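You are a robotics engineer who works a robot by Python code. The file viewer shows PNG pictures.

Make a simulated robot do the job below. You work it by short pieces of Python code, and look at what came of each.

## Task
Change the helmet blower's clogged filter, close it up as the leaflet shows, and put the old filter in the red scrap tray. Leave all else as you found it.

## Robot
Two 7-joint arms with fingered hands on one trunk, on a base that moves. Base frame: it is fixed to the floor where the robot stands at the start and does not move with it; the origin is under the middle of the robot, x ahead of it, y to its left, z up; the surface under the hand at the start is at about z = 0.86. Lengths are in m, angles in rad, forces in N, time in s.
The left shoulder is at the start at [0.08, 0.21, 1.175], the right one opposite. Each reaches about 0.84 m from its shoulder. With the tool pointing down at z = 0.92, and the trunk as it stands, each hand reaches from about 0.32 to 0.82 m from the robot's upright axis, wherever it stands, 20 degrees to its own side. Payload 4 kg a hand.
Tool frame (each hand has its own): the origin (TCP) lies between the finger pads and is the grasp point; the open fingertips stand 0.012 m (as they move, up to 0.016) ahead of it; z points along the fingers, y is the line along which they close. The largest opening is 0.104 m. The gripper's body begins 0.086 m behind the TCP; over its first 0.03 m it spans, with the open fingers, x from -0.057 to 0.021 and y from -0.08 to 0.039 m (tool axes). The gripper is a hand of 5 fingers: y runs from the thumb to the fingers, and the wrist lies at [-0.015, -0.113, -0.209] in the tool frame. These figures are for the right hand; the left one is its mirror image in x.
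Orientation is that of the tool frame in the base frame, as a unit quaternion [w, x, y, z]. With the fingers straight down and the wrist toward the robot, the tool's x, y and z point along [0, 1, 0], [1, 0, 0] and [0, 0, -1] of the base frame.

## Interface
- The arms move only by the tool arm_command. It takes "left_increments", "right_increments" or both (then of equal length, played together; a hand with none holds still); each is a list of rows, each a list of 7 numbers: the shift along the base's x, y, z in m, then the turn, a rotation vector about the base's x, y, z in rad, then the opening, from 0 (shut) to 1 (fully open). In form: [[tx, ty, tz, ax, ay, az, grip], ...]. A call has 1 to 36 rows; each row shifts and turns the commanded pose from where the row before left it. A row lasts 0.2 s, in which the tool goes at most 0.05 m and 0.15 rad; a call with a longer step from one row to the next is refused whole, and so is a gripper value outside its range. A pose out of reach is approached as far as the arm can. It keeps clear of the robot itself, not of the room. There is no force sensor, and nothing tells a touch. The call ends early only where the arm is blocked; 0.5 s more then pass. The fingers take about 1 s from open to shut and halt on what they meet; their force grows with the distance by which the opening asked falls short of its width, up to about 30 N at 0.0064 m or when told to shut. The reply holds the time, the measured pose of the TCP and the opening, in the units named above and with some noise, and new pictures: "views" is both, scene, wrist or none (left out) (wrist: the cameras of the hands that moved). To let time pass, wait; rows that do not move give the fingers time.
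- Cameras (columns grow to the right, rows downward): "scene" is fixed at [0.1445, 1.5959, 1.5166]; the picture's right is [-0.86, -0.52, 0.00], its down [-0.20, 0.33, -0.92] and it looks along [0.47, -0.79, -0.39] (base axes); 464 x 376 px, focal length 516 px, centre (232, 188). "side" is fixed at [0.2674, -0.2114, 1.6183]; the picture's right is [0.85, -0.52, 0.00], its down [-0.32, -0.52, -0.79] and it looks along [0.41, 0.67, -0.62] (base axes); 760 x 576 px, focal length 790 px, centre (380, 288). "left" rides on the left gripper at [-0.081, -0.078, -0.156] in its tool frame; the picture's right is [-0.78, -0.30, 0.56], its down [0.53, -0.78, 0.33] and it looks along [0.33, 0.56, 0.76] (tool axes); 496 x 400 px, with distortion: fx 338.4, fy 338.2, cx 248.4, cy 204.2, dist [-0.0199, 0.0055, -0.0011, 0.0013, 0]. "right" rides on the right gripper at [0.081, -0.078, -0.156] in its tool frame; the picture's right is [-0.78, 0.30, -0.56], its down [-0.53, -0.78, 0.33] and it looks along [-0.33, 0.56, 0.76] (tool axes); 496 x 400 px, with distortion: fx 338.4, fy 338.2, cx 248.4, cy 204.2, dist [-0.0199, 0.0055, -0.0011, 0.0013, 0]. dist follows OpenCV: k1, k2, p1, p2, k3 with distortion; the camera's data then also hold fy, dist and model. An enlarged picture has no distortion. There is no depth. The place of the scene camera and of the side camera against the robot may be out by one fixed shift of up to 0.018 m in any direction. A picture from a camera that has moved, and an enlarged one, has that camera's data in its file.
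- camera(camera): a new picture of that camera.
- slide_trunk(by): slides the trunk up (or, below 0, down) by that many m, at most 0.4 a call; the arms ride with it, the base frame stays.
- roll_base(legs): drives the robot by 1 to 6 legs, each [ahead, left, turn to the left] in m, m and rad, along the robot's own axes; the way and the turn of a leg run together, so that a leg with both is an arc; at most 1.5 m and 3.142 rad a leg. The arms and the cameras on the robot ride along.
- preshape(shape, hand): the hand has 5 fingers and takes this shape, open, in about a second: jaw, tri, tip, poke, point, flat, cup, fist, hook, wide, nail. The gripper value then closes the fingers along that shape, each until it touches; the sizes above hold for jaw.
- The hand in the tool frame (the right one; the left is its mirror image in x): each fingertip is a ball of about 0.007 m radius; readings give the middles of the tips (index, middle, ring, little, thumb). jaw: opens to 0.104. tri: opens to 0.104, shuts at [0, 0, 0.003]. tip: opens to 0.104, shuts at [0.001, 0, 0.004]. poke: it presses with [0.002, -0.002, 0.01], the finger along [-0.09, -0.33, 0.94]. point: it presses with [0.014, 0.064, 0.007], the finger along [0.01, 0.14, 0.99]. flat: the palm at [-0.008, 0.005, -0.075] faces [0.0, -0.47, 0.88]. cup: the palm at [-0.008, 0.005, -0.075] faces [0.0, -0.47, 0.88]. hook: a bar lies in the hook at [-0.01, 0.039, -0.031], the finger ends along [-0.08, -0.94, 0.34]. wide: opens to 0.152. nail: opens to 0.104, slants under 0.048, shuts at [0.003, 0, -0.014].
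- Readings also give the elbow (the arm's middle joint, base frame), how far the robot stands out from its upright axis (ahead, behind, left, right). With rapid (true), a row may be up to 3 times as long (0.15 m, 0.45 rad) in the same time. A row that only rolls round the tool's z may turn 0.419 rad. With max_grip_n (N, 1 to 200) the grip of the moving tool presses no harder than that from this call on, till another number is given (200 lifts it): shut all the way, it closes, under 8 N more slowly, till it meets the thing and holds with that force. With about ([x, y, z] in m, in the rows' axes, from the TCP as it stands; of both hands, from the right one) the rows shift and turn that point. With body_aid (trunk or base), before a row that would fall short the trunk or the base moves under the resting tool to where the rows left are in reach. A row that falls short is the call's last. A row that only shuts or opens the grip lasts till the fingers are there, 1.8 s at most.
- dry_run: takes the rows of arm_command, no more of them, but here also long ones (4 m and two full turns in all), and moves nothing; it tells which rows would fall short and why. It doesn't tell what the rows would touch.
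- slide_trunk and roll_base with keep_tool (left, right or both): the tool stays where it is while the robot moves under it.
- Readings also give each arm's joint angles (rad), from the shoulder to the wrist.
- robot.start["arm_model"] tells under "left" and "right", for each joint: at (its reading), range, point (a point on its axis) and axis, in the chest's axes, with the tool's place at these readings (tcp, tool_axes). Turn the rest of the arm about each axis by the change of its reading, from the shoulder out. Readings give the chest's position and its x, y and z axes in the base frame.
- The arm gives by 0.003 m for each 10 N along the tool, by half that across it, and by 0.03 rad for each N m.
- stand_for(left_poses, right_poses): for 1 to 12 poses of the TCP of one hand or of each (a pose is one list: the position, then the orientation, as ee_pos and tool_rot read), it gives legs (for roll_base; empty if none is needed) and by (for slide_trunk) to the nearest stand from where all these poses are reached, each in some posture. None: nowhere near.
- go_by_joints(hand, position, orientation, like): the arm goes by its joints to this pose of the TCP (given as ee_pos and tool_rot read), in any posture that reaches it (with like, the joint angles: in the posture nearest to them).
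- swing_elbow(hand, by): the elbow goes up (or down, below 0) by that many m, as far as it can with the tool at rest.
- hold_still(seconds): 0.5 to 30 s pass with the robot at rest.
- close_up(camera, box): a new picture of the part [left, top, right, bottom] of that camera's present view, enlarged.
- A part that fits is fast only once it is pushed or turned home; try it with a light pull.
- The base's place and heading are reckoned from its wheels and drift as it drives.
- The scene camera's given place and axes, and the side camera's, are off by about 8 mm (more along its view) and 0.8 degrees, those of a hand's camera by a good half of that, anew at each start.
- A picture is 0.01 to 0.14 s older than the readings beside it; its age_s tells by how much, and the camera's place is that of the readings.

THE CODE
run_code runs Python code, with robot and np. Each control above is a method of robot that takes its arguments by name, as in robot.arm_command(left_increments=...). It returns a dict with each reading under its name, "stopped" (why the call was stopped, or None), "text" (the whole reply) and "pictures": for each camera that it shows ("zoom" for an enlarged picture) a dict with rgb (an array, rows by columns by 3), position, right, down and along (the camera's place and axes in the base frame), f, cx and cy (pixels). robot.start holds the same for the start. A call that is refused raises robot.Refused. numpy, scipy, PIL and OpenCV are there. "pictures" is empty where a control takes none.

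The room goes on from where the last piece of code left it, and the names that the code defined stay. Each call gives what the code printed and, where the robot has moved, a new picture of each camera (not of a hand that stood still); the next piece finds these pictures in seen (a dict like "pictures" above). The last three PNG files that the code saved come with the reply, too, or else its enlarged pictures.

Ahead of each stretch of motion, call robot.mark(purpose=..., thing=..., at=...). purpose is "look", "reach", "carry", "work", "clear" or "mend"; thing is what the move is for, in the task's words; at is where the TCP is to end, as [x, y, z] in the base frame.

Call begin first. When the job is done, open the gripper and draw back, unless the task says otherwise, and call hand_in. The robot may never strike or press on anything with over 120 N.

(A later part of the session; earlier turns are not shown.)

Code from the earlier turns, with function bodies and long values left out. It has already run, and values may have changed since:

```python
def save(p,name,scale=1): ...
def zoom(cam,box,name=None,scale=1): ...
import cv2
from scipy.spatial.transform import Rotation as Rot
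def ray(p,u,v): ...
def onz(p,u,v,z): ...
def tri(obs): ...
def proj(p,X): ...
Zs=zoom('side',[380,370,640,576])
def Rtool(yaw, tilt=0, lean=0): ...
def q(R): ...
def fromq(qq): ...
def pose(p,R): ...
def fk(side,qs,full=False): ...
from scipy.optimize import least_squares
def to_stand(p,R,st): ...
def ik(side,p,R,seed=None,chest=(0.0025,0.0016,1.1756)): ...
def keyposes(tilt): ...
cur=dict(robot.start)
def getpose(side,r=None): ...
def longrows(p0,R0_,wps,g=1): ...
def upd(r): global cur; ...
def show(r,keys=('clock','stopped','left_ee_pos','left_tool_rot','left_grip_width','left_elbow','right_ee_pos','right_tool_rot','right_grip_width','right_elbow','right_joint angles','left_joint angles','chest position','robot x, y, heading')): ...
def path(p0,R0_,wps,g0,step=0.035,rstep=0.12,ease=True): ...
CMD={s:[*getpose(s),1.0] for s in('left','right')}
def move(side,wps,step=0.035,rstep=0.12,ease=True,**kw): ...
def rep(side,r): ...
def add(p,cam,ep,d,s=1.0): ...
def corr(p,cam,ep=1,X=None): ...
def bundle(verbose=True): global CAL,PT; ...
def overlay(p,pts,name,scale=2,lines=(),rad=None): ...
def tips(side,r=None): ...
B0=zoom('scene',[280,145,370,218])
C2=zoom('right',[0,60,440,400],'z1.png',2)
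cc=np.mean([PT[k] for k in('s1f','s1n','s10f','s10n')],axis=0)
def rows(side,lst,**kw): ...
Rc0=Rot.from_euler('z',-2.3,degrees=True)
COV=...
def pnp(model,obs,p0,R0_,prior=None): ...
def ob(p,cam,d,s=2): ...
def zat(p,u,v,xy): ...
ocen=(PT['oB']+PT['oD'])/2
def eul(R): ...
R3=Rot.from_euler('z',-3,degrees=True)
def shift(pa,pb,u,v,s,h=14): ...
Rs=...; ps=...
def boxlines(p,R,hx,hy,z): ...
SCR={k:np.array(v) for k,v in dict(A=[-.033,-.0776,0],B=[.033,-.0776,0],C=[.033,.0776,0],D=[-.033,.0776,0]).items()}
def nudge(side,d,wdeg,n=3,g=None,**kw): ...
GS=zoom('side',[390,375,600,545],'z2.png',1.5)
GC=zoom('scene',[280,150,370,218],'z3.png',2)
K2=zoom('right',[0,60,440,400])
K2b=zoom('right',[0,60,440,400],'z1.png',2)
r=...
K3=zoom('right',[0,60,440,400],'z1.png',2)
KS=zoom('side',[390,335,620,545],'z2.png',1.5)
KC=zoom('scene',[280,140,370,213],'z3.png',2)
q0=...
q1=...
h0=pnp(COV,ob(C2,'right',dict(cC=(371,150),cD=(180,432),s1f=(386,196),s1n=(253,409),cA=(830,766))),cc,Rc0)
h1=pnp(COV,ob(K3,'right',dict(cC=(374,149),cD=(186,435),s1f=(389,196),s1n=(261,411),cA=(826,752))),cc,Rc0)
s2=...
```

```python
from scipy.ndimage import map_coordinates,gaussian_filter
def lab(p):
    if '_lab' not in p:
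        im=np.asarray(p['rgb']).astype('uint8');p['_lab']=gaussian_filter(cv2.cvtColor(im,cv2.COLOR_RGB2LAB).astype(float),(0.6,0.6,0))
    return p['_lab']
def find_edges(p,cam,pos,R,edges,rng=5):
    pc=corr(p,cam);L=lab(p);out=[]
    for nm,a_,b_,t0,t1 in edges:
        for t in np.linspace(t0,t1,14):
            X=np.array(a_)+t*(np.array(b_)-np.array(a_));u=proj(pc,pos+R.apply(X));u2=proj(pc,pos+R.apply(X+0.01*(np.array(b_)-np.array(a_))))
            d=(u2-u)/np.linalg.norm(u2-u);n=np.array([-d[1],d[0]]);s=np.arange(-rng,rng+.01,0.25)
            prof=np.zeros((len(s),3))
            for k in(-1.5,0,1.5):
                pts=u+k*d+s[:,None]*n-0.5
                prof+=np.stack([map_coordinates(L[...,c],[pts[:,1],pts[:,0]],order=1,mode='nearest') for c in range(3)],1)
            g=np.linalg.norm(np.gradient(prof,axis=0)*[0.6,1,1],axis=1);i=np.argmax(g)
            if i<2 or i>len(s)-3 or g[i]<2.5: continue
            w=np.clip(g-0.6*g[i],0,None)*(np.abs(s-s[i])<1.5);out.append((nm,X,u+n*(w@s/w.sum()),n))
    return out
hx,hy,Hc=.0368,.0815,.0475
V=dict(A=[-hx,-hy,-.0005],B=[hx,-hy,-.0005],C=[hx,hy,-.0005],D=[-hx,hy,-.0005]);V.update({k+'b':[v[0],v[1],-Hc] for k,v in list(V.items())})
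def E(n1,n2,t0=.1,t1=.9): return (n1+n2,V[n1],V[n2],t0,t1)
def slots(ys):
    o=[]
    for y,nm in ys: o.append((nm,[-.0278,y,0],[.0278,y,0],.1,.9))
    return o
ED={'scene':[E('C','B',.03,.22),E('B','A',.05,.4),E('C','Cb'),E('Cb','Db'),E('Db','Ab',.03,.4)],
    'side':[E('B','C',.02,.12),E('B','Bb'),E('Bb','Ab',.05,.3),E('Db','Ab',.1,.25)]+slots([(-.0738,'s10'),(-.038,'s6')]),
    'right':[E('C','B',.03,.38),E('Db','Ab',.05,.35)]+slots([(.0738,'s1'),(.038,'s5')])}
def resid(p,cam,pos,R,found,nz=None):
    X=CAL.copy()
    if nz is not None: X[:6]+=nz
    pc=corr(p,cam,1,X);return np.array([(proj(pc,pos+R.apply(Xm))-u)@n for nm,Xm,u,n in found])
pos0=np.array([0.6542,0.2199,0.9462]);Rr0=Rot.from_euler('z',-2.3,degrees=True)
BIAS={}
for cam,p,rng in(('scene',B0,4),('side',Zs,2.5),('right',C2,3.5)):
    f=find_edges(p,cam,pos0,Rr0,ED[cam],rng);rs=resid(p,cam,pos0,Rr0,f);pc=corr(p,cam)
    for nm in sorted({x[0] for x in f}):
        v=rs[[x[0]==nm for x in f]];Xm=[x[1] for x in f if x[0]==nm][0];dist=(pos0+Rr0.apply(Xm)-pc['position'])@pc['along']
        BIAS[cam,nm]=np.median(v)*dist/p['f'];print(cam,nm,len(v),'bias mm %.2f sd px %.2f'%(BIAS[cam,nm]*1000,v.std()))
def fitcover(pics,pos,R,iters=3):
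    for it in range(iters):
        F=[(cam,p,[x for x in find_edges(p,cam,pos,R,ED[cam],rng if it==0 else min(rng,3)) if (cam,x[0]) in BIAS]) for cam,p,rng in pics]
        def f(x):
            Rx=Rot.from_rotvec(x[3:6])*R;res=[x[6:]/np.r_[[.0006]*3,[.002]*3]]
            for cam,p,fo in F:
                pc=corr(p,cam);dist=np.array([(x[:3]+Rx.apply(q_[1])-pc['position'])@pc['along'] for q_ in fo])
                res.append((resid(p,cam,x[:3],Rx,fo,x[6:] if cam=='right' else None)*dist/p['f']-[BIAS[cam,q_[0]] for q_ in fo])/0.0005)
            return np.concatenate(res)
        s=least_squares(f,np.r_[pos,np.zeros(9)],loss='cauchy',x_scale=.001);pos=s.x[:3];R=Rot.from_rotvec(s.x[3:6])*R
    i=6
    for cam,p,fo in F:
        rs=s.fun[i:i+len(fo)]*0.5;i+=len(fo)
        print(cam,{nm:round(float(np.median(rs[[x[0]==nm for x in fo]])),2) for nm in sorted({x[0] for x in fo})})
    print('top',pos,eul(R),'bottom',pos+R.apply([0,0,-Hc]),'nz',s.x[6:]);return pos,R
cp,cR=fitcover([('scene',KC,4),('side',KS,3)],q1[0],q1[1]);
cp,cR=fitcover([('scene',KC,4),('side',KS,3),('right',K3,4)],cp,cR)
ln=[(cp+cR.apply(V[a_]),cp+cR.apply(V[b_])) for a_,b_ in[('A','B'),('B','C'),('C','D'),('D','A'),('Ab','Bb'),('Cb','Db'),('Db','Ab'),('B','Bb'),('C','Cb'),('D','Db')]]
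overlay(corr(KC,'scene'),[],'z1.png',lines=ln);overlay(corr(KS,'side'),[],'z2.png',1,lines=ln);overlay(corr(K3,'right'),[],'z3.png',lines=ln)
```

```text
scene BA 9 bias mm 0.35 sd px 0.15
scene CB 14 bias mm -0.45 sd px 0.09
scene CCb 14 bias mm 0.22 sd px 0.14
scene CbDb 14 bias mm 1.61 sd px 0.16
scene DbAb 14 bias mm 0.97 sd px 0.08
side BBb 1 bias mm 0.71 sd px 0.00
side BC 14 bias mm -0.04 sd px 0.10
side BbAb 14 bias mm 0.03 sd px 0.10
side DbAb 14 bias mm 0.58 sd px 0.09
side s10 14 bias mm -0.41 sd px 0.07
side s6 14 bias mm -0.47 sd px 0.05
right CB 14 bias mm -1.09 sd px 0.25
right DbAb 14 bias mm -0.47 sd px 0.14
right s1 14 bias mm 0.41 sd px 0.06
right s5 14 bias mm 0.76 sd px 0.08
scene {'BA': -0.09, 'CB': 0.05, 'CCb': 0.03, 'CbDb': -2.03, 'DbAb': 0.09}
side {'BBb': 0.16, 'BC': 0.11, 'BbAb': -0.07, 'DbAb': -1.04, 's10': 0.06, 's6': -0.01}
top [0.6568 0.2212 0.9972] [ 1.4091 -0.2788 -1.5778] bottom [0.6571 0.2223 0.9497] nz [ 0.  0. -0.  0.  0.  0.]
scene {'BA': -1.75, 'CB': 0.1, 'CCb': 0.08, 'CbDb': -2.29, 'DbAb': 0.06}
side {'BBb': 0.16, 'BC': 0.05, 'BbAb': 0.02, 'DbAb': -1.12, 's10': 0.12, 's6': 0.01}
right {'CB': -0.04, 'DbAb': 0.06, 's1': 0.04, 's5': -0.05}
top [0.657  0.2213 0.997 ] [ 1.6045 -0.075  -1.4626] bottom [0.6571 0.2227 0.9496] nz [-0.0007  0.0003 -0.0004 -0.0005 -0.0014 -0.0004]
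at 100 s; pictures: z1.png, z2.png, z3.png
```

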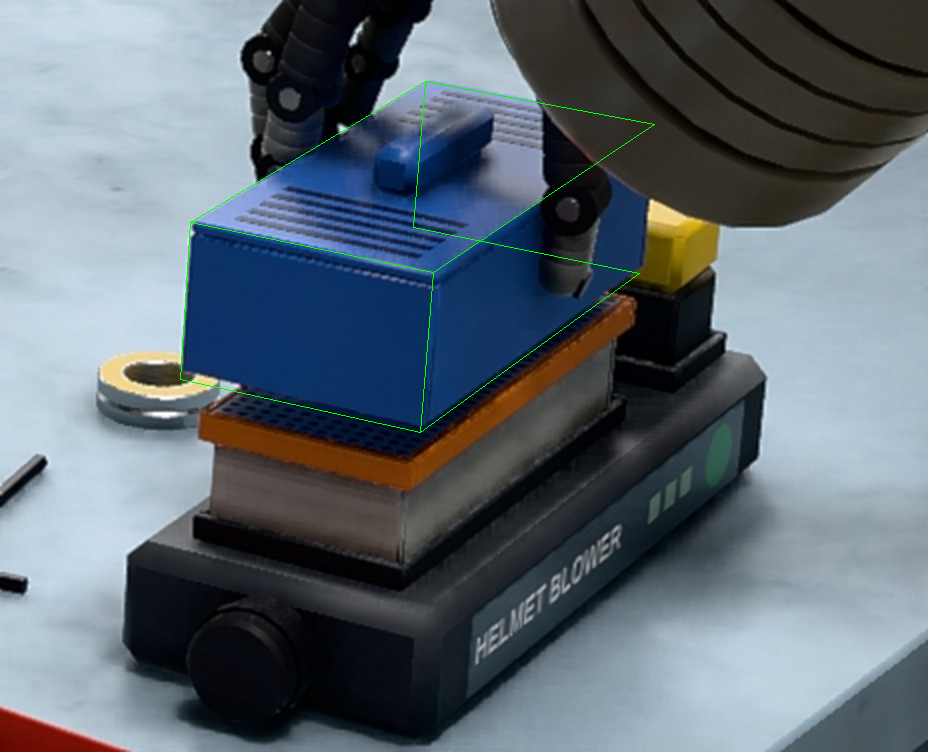

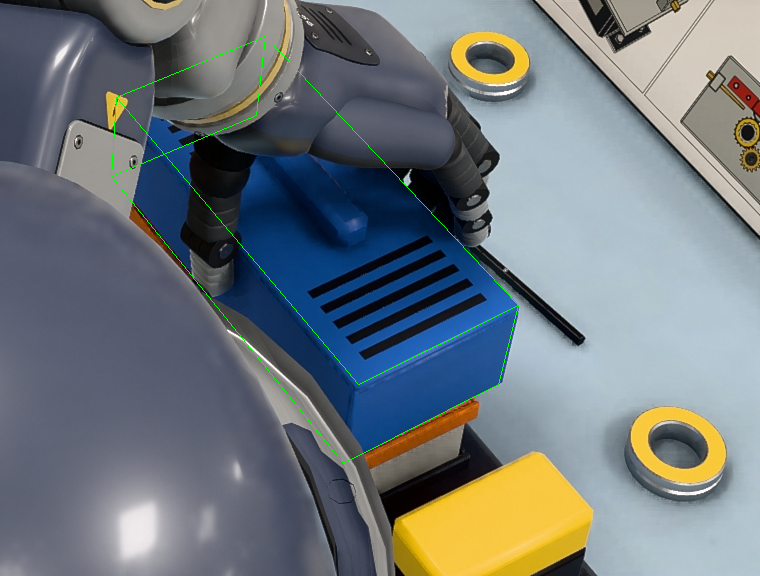

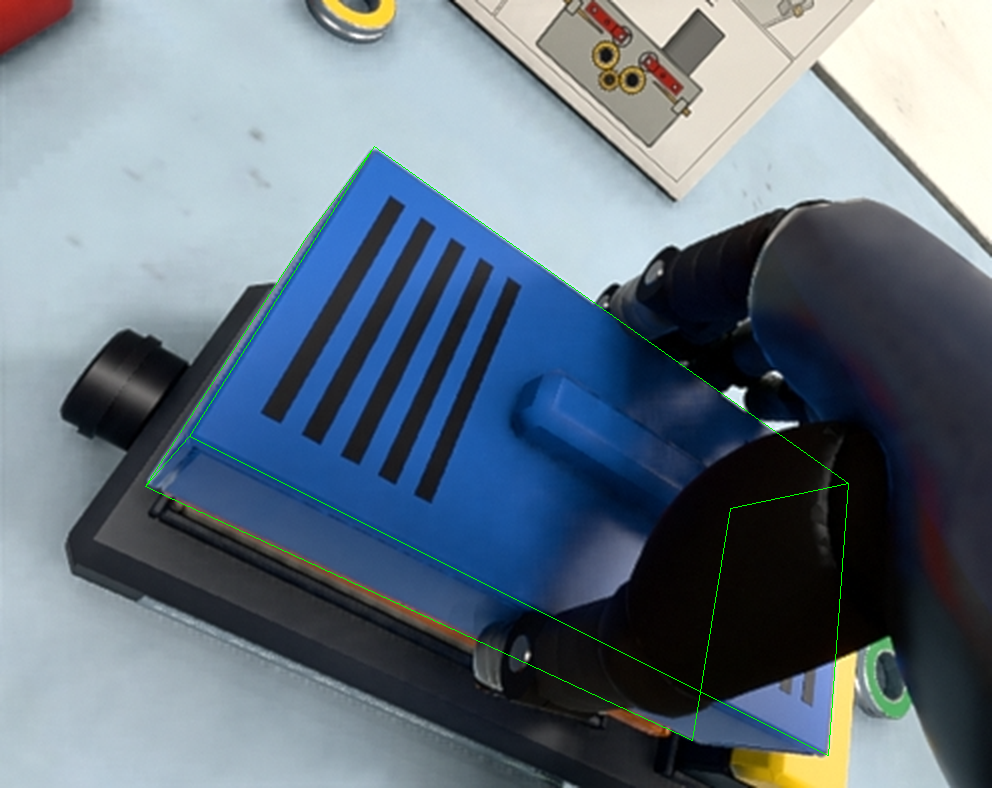

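```python
def fitcover(pics,pos,R,iters=3):
    for it in range(iters):
        F=[(cam,p,[x for x in find_edges(p,cam,pos,R,ED[cam],rng) if (cam,x[0]) in BIAS]) for cam,p,rng in pics]
        def f(x):
            Rx=Rot.from_rotvec(x[3:6])*R;res=[x[6:]/np.r_[[.0006]*3,[.002]*3]]
            for cam,p,fo in F:
                pc=corr(p,cam);dist=np.array([(x[:3]+Rx.apply(q_[1])-pc['position'])@pc['along'] for q_ in fo])
                res.append((resid(p,cam,x[:3],Rx,fo,x[6:] if cam=='right' else None)*dist/p['f']-[BIAS[cam,q_[0]] for q_ in fo])/0.0005)
            return np.concatenate(res)
        s=least_squares(f,np.r_[pos,np.zeros(9)],loss='cauchy',x_scale=.001);pos=s.x[:3];R=Rot.from_rotvec(s.x[3:6])*R
    i=6
    for cam,p,fo in F:
        rs=s.fun[i:i+len(fo)]*0.5;i+=len(fo)
        print(cam,{nm:round(float(np.median(rs[[x[0]==nm for x in fo]])),2) for nm in sorted({x[0] for x in fo})})
    print('top',pos,eul(R),'bottom',pos+R.apply([0,0,-Hc]),'nz',s.x[6:]);return pos,R
cp,cR=fitcover([('scene',KC,6.5),('side',KS,4),('right',K3,4)],cp,cR)
```

```text
scene {'BA': -0.34, 'CB': 0.2, 'CCb': 0.04, 'CbDb': 0.15, 'DbAb': -0.09}
side {'BBb': 0.33, 'BC': 0.0, 'BbAb': 0.28, 'DbAb': -1.35, 's10': 0.39, 's6': 0.11}
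right {'CB': -0.05, 'DbAb': 0.07, 's1': 0.04, 's5': -0.05}
top [0.6574 0.2217 0.9967] [ 2.2051  0.4485 -1.0146] bottom [0.6571 0.2235 0.9492] nz [ 0.      0.0002 -0.0004 -0.0003 -0.0076 -0.0006]
at 100 s; pictures: none, as the robot has not moved
```

```python
r=nudge('right',[-0.0015,-0.0018,-0.005],[-1.7,0,-1.65])
K4=zoom('right',[0,60,440,400],'z1.png',2)
KS2=zoom('side',[390,335,620,545],'z2.png',1.5)
KC2=zoom('scene',[280,140,370,213],'z3.png',2)
g0=Rot.from_euler('xyz',[0,0,-2.95],degrees=True)
cp2,cR2=fitcover([('scene',KC2,6.5),('side',KS2,5),('right',K4,5)],np.array([0.6555,0.2203,0.992]),g0)
cp2,cR2=fitcover([('scene',KC2,6),('side',KS2,3),('right',K4,3.5)],cp2,cR2)
```

```text
right t 101.3 stopped None pos [0.6539 0.2174 0.9744] err mm [-0.6 -3.3  0.4] rot err deg [-0.0814  0.0452 -0.0706] w 0.085 elbow [0.3689, 0.0646, 0.99] q [-1.367, 0.459, 0.496, 1.831, -0.756, -1.744, 0.614]
scene {'BA': -4.04, 'CB': 0.16, 'CCb': 0.02, 'CbDb': -3.93, 'DbAb': -1.75}
side {'BBb': 0.15, 'BC': 0.07, 'BbAb': -0.04, 'DbAb': -0.14, 's10': 0.1, 's6': 0.01}
right {'CB': 0.06, 'DbAb': -0.08, 's1': -0.1, 's5': 4.1}
top [0.6556 0.2194 0.9922] [-0.6494 -0.6383 -3.2569] bottom [0.6561 0.2188 0.9447] nz [-0.0028 -0.0009  0.0042  0.0008 -0.0001 -0.0003]
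scene {'BA': 0.77, 'CB': 0.1, 'CCb': 0.01, 'CbDb': -3.97, 'DbAb': -1.78}
side {'BBb': 0.14, 'BC': 0.08, 'BbAb': -0.07, 'DbAb': 0.05, 's10': 0.07, 's6': -0.0}
right {'CB': 0.02, 'DbAb': -0.05}
top [0.6555 0.2193 0.9923] [-0.704  -0.7003 -3.3158] bottom [0.6561 0.2187 0.9448] nz [-0.0015  0.0001  0.0007 -0.0001 -0.0002 -0.0001]
at 101 s; pictures: scene, right, side, z1.png, z2.png, z3.png
```

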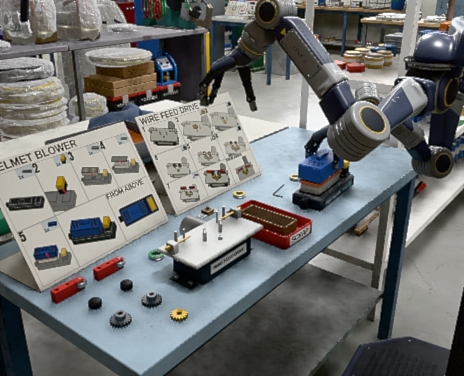

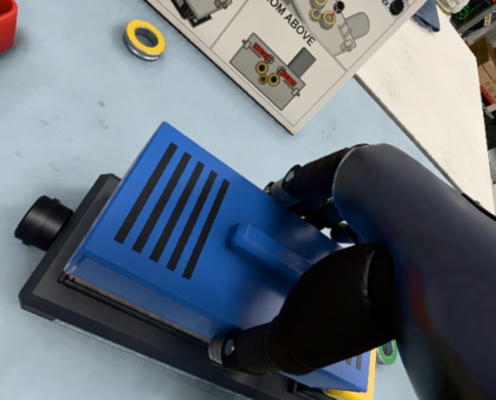

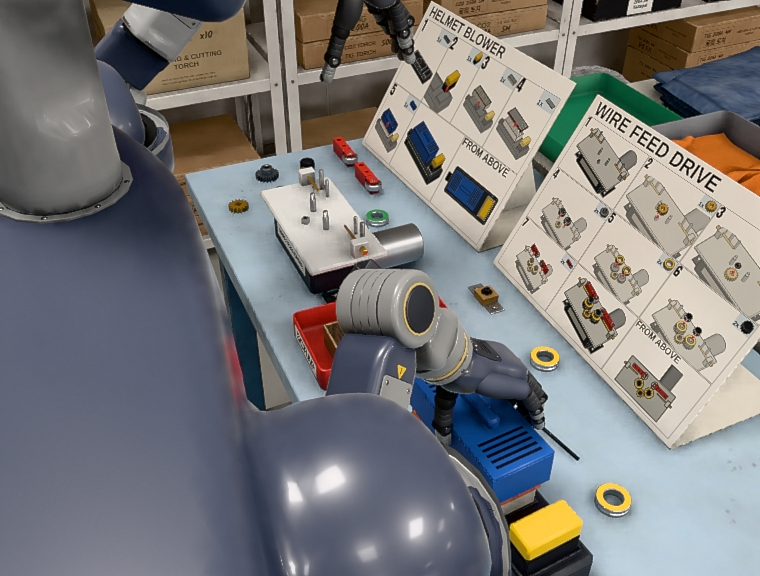

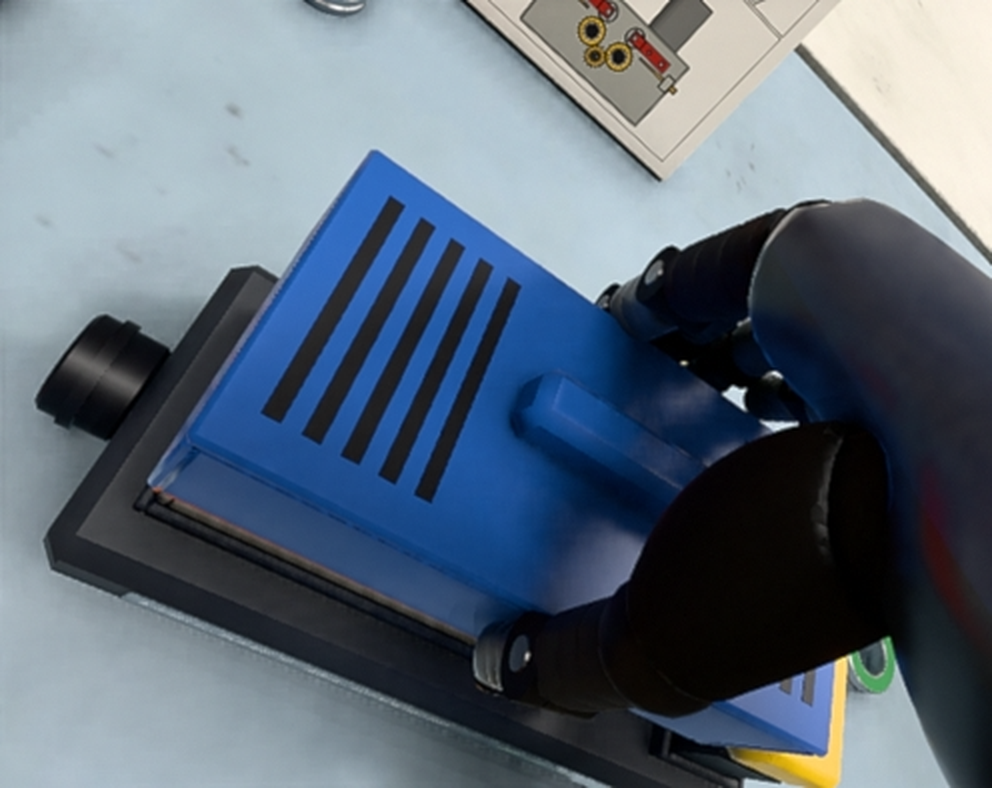

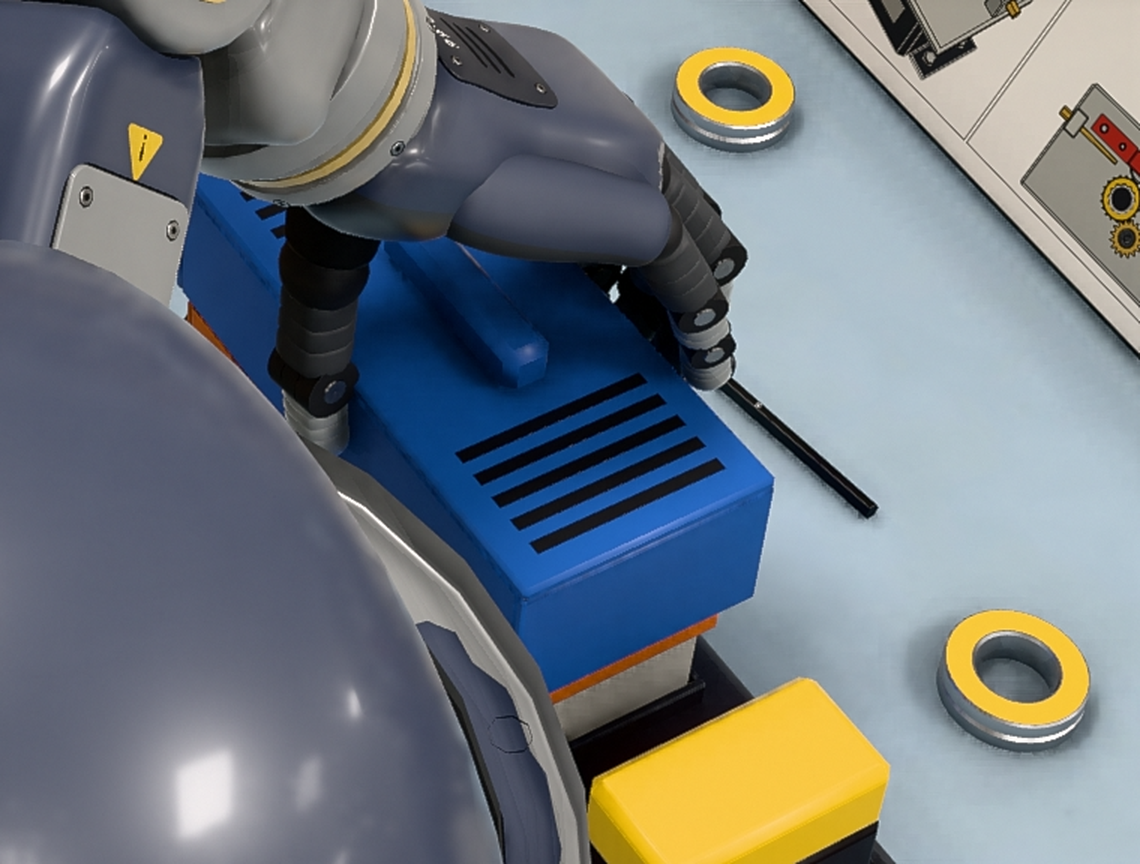

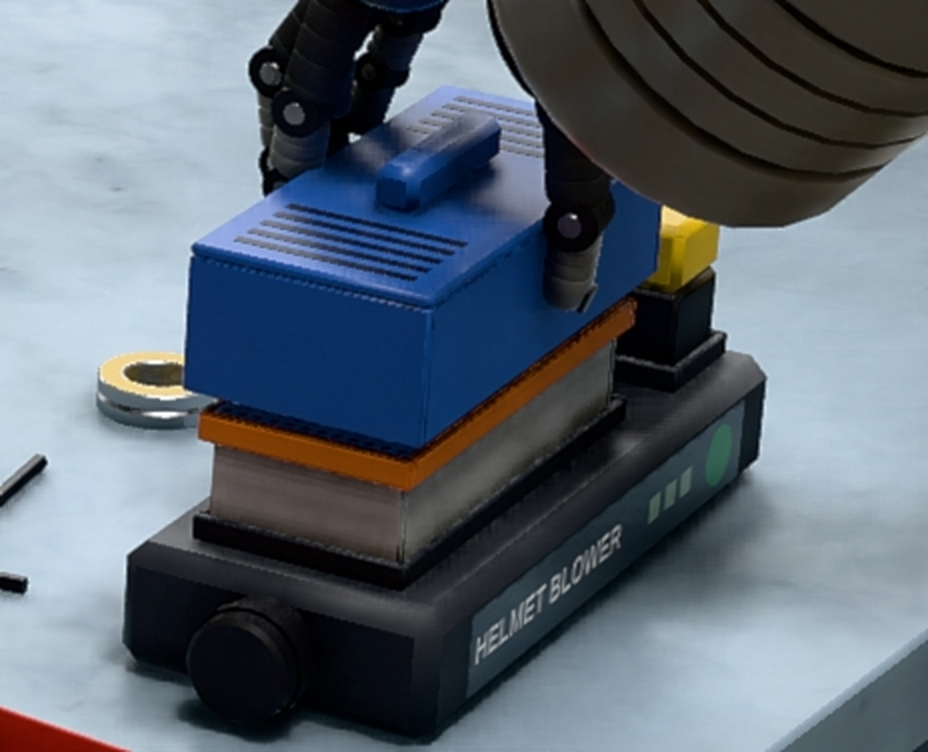

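```python
p=CMD['right'][0].copy();w=np.radians([0.2,0.1,0.2])
rr=[[-0.0008,0.0007,-0.0015,*w,.45],[0,0,-0.002,0,0,0,.45],[0,0,-0.002,0,0,0,.45],[0,0,-0.0025,0,0,0,.45],[0,0,-0.003,0,0,0,.45]]
rr=[[float(v) for v in x] for x in rr]
r=upd(robot.arm_command(right_increments=rr));CMD['right']=[p+[-0.0008,0.0007,-0.011],Rot.from_rotvec(w)*CMD['right'][1],.45];rep('right',r)
K5=zoom('right',[0,60,440,400],'z1.png',2)
KS3=zoom('side',[390,335,620,545],'z2.png',1.5)
KC3=zoom('scene',[280,140,370,213],'z3.png',2)
for nm,(u,v) in dict(C=(372,170),D=(190,440),A=(800,735)).items(): print('in hand',nm,shift(K4,K5,u,v,2,9))
print('body',shift(KC2,KC3,495,638,2,9))
```

```text
right t 102.7 stopped None pos [0.6527 0.2187 0.9639] err mm [-1.  -2.7  0.9] rot err deg [-0.0417 -0.1428 -0.1076] w 0.0853 elbow [0.363, 0.0583, 0.9825] q [-1.374, 0.435, 0.497, 1.817, -0.742, -1.721, 0.644]
in hand C (0.75, -0.5, 1.0)
in hand D (0.25, -0.75, 0.95)
in hand A (0.0, 0.75, 0.99)
body (0.0, 0.0, 1.0)
at 103 s; pictures: scene, right, side, z1.png, z2.png, z3.png
```

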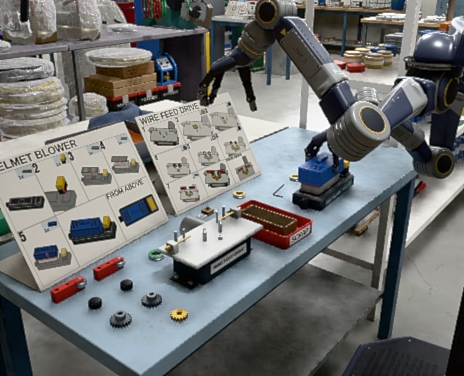

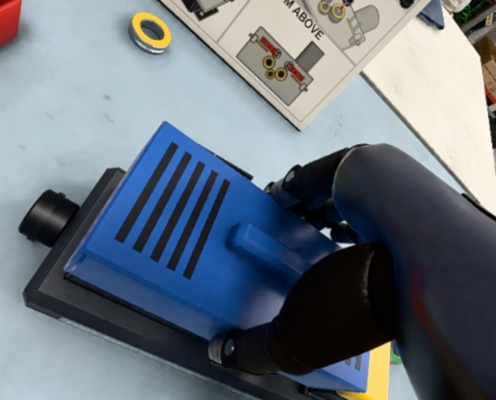

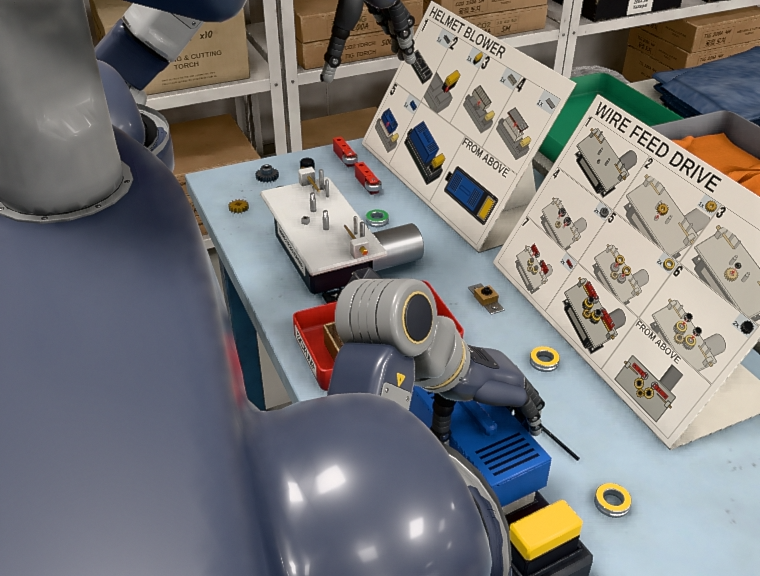

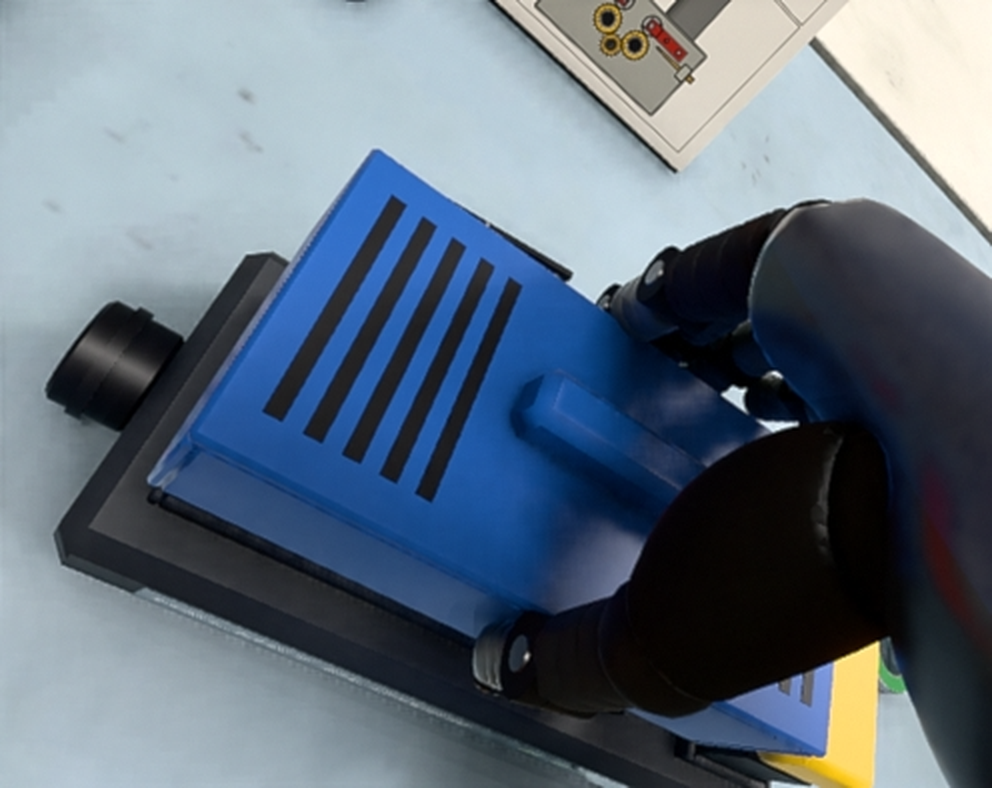

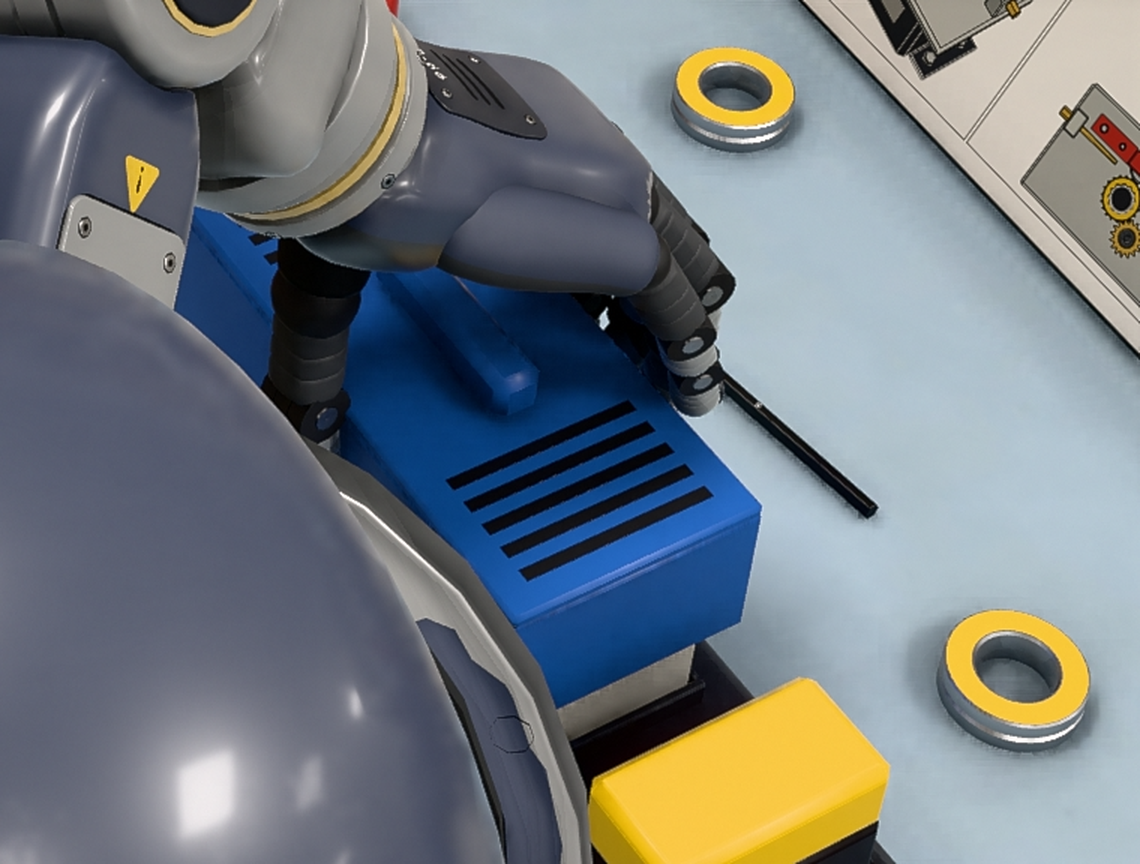

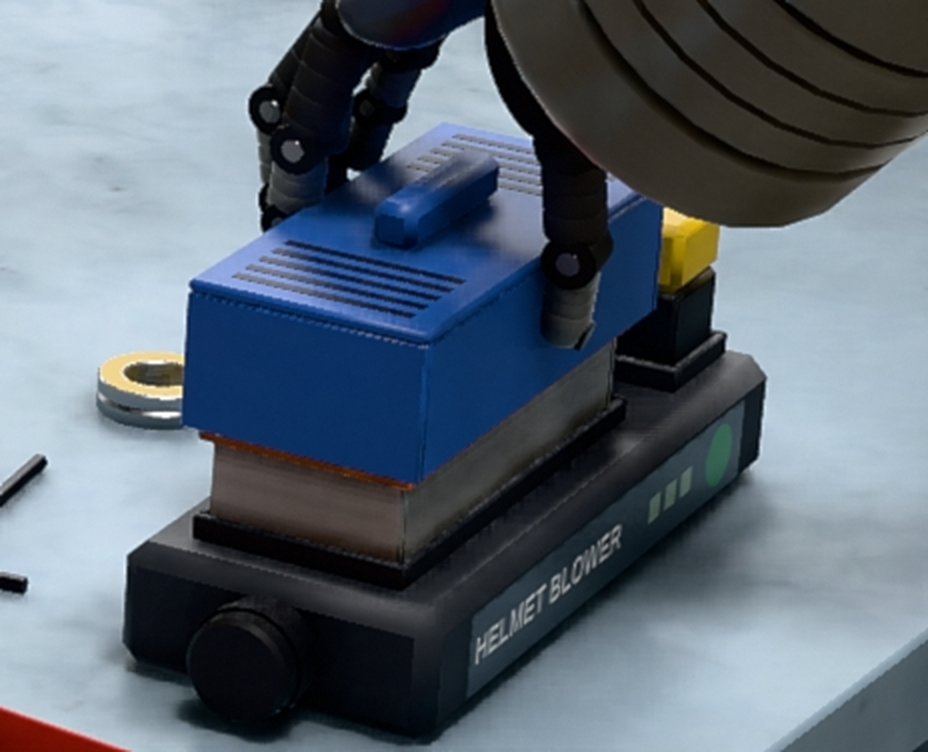

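```python
r=rows('right',[(0.0002,0,-0.004,.45),(0,0,-0.006,.45),(0,0,-0.006,.45),(0,0,-0.004,.45),(0,0,-0.002,.45)])
K6=zoom('right',[0,60,440,400],'z1.png',2)
KS4=zoom('side',[380,370,640,576],'z2.png',1)
KC4=zoom('scene',[280,145,370,218],'z3.png',2)
for nm,(u,v) in dict(C=(372,170),D=(190,440),A=(800,735)).items(): print('in hand',nm,shift(K5,K6,u,v,2,9))
cp3,cR3=fitcover([('scene',KC4,5),('side',KS4,3),('right',K6,4)],np.array([0.655,0.2203,0.9595]),Rot.from_euler('xyz',[-.3,-.4,-3.2],degrees=True))
```

```text
right t 104.1 stopped None pos [0.6541 0.2181 0.9432] err mm [ 0.2 -3.3  2.2] rot err deg [-0.0417 -0.1428 -0.1076] w 0.0803 elbow [0.3608, 0.0447, 0.9811] q [-1.379, 0.382, 0.503, 1.791, -0.714, -1.67, 0.698]
in hand C (4.0, -4.25, 0.99)
in hand D (0.75, -6.75, 0.91)
in hand A (-2.75, 2.75, 0.99)
scene {'BA': -0.04, 'CB': -0.08, 'CCb': -0.03, 'CbDb': 0.09, 'DbAb': 0.01}
side {'BBb': 0.08, 'BC': 0.04, 'BbAb': 0.0, 's10': 0.08, 's6': 0.01}
right {'CB': -0.06, 'DbAb': 0.03, 's1': 0.0, 's5': -0.02}
top [0.6552 0.2201 0.9605] [ 1.1266 -0.1604 -4.6056] bottom [0.6554 0.221  0.9131] nz [-0.0009 -0.     -0.0004 -0.0001 -0.0007 -0.0001]
at 104 s; pictures: scene, right, side, z1.png, z2.png, z3.png
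```

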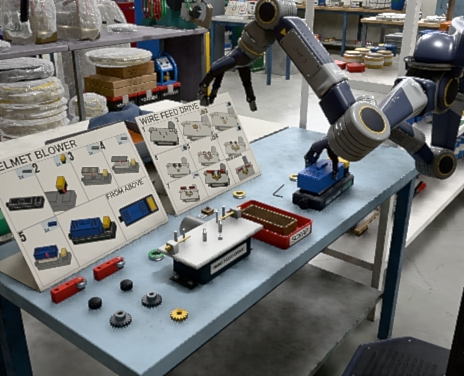

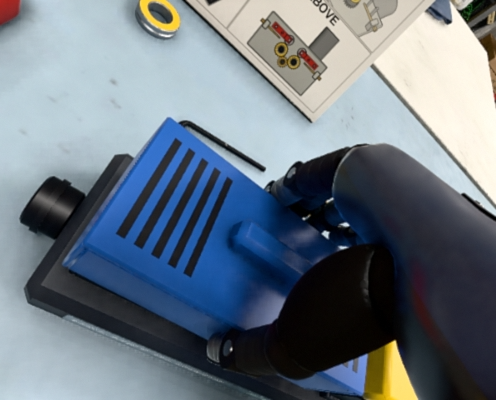

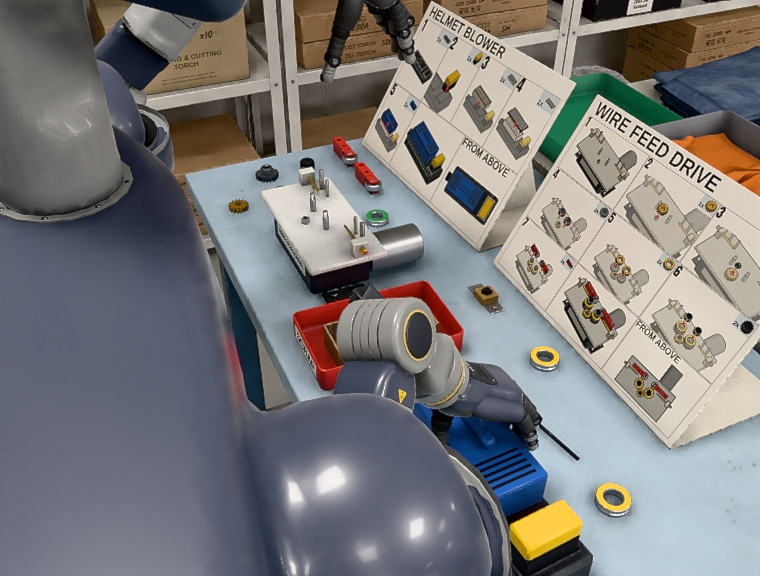

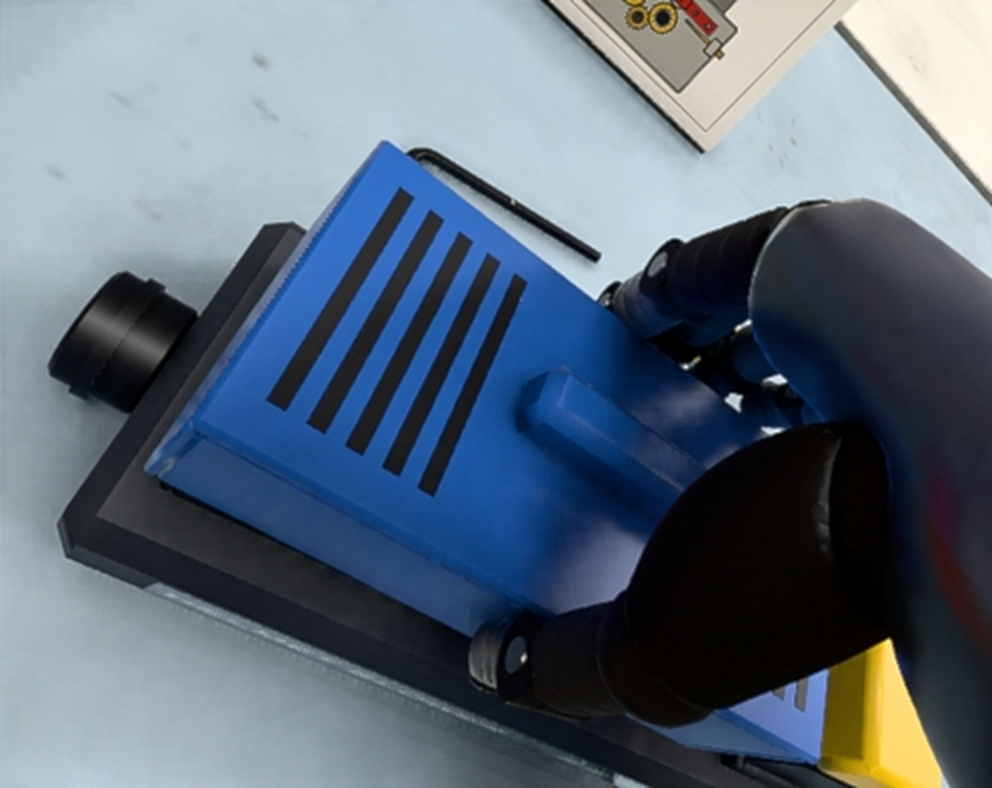

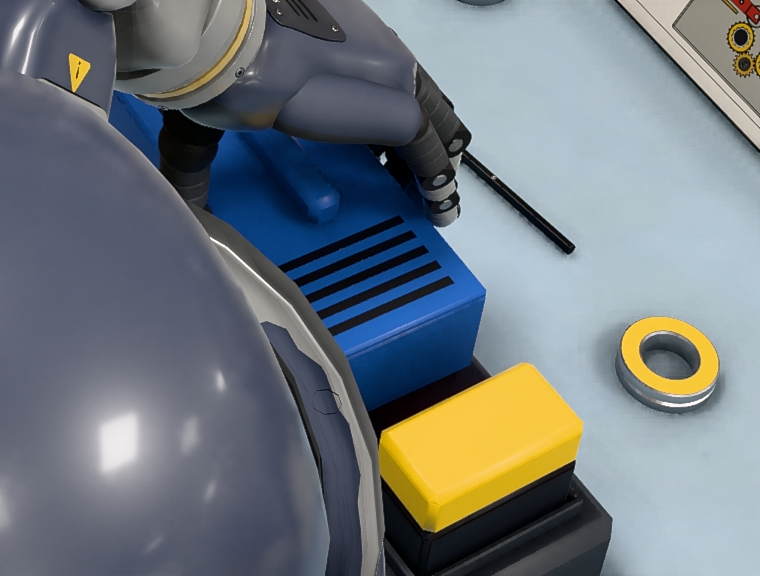

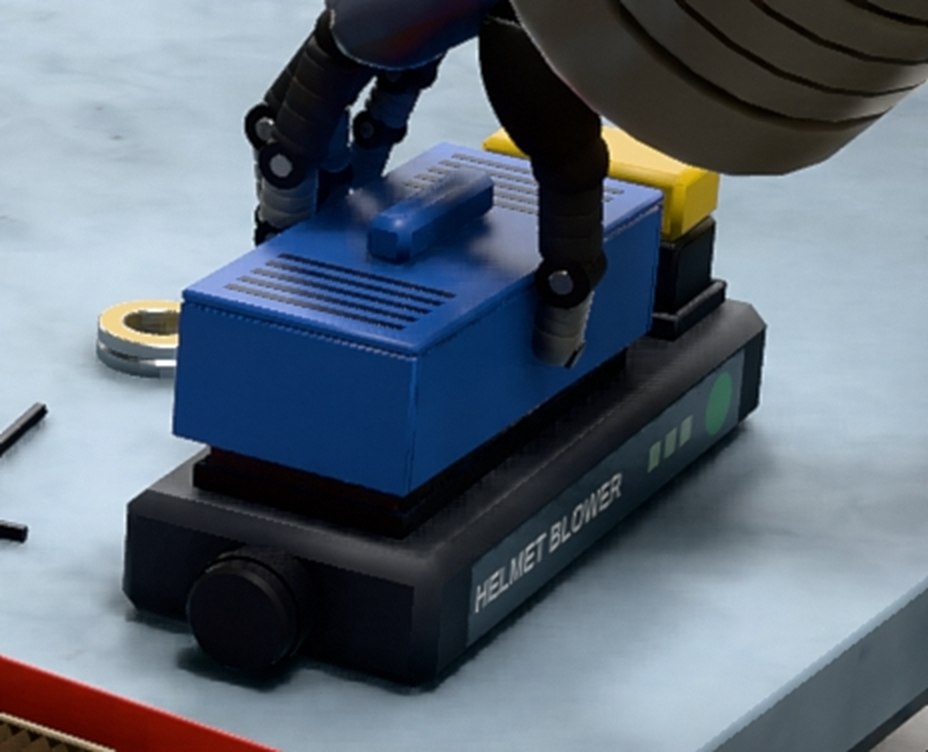

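```python
print(cur['right_fingertips'])
r=nudge('right',[0,-0.0002,-0.002],[-1.1,0.1,1.5],n=2)
print(cur['right_fingertips'])
K7=zoom('right',[0,60,440,400],'z1.png',2)
KS5=zoom('side',[380,370,640,576],'z2.png',1)
KC5=zoom('scene',[280,145,370,218],'z3.png',2)
cp4,cR4=fitcover([('scene',KC5,5),('side',KS5,3),('right',K7,4)],np.array([0.6552,0.2203,0.9585]),Rot.from_euler('xyz',[0,0,-3.1],degrees=True))
print('body',shift(KC4,KC5,495,587,2,9),shift(KC4,KC5,720,398,2,9))
```

```text
[[0.0062, 0.0437, 0.005], [-0.0112, 0.0435, 0.0052], [-0.0266, 0.0445, 0.0], [-0.0422, 0.0461, -0.0132], [0.0008, -0.0395, 0.0039]]
right t 104.7 stopped None pos [0.6523 0.218  0.9413] err mm [-1.6 -3.2  2.3] rot err deg [ 0.0976  0.1369 -0.155 ] w 0.0803 elbow [0.3612, 0.0416, 0.9809] q [-1.374, 0.38, 0.499, 1.787, -0.705, -1.667, 0.67]
[[0.0062, 0.0437, 0.005], [-0.0112, 0.0435, 0.0052], [-0.0266, 0.0445, 0.0], [-0.0422, 0.0461, -0.0132], [0.0008, -0.0395, 0.0039]]
scene {'BA': -0.11, 'CB': -0.07, 'CCb': -0.13, 'CbDb': 0.13, 'DbAb': -0.06}
side {'BBb': 0.12, 'BC': 0.07, 'BbAb': -0.02, 's10': 0.09, 's6': 0.01}
right {'CB': -0.04, 'DbAb': 0.01, 's1': 0.01, 's5': -0.03}
top [0.6552 0.22   0.9587] [ 0.2989  0.136  -3.0944] bottom [0.6551 0.2203 0.9112] nz [-0.0014 -0.0002 -0.0001  0.0004 -0.0005  0.    ]
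body (0.0, 0.0, 1.0) (0.0, 0.0, 0.99)
at 105 s; pictures: scene, side, z1.png, z2.png, z3.png
```

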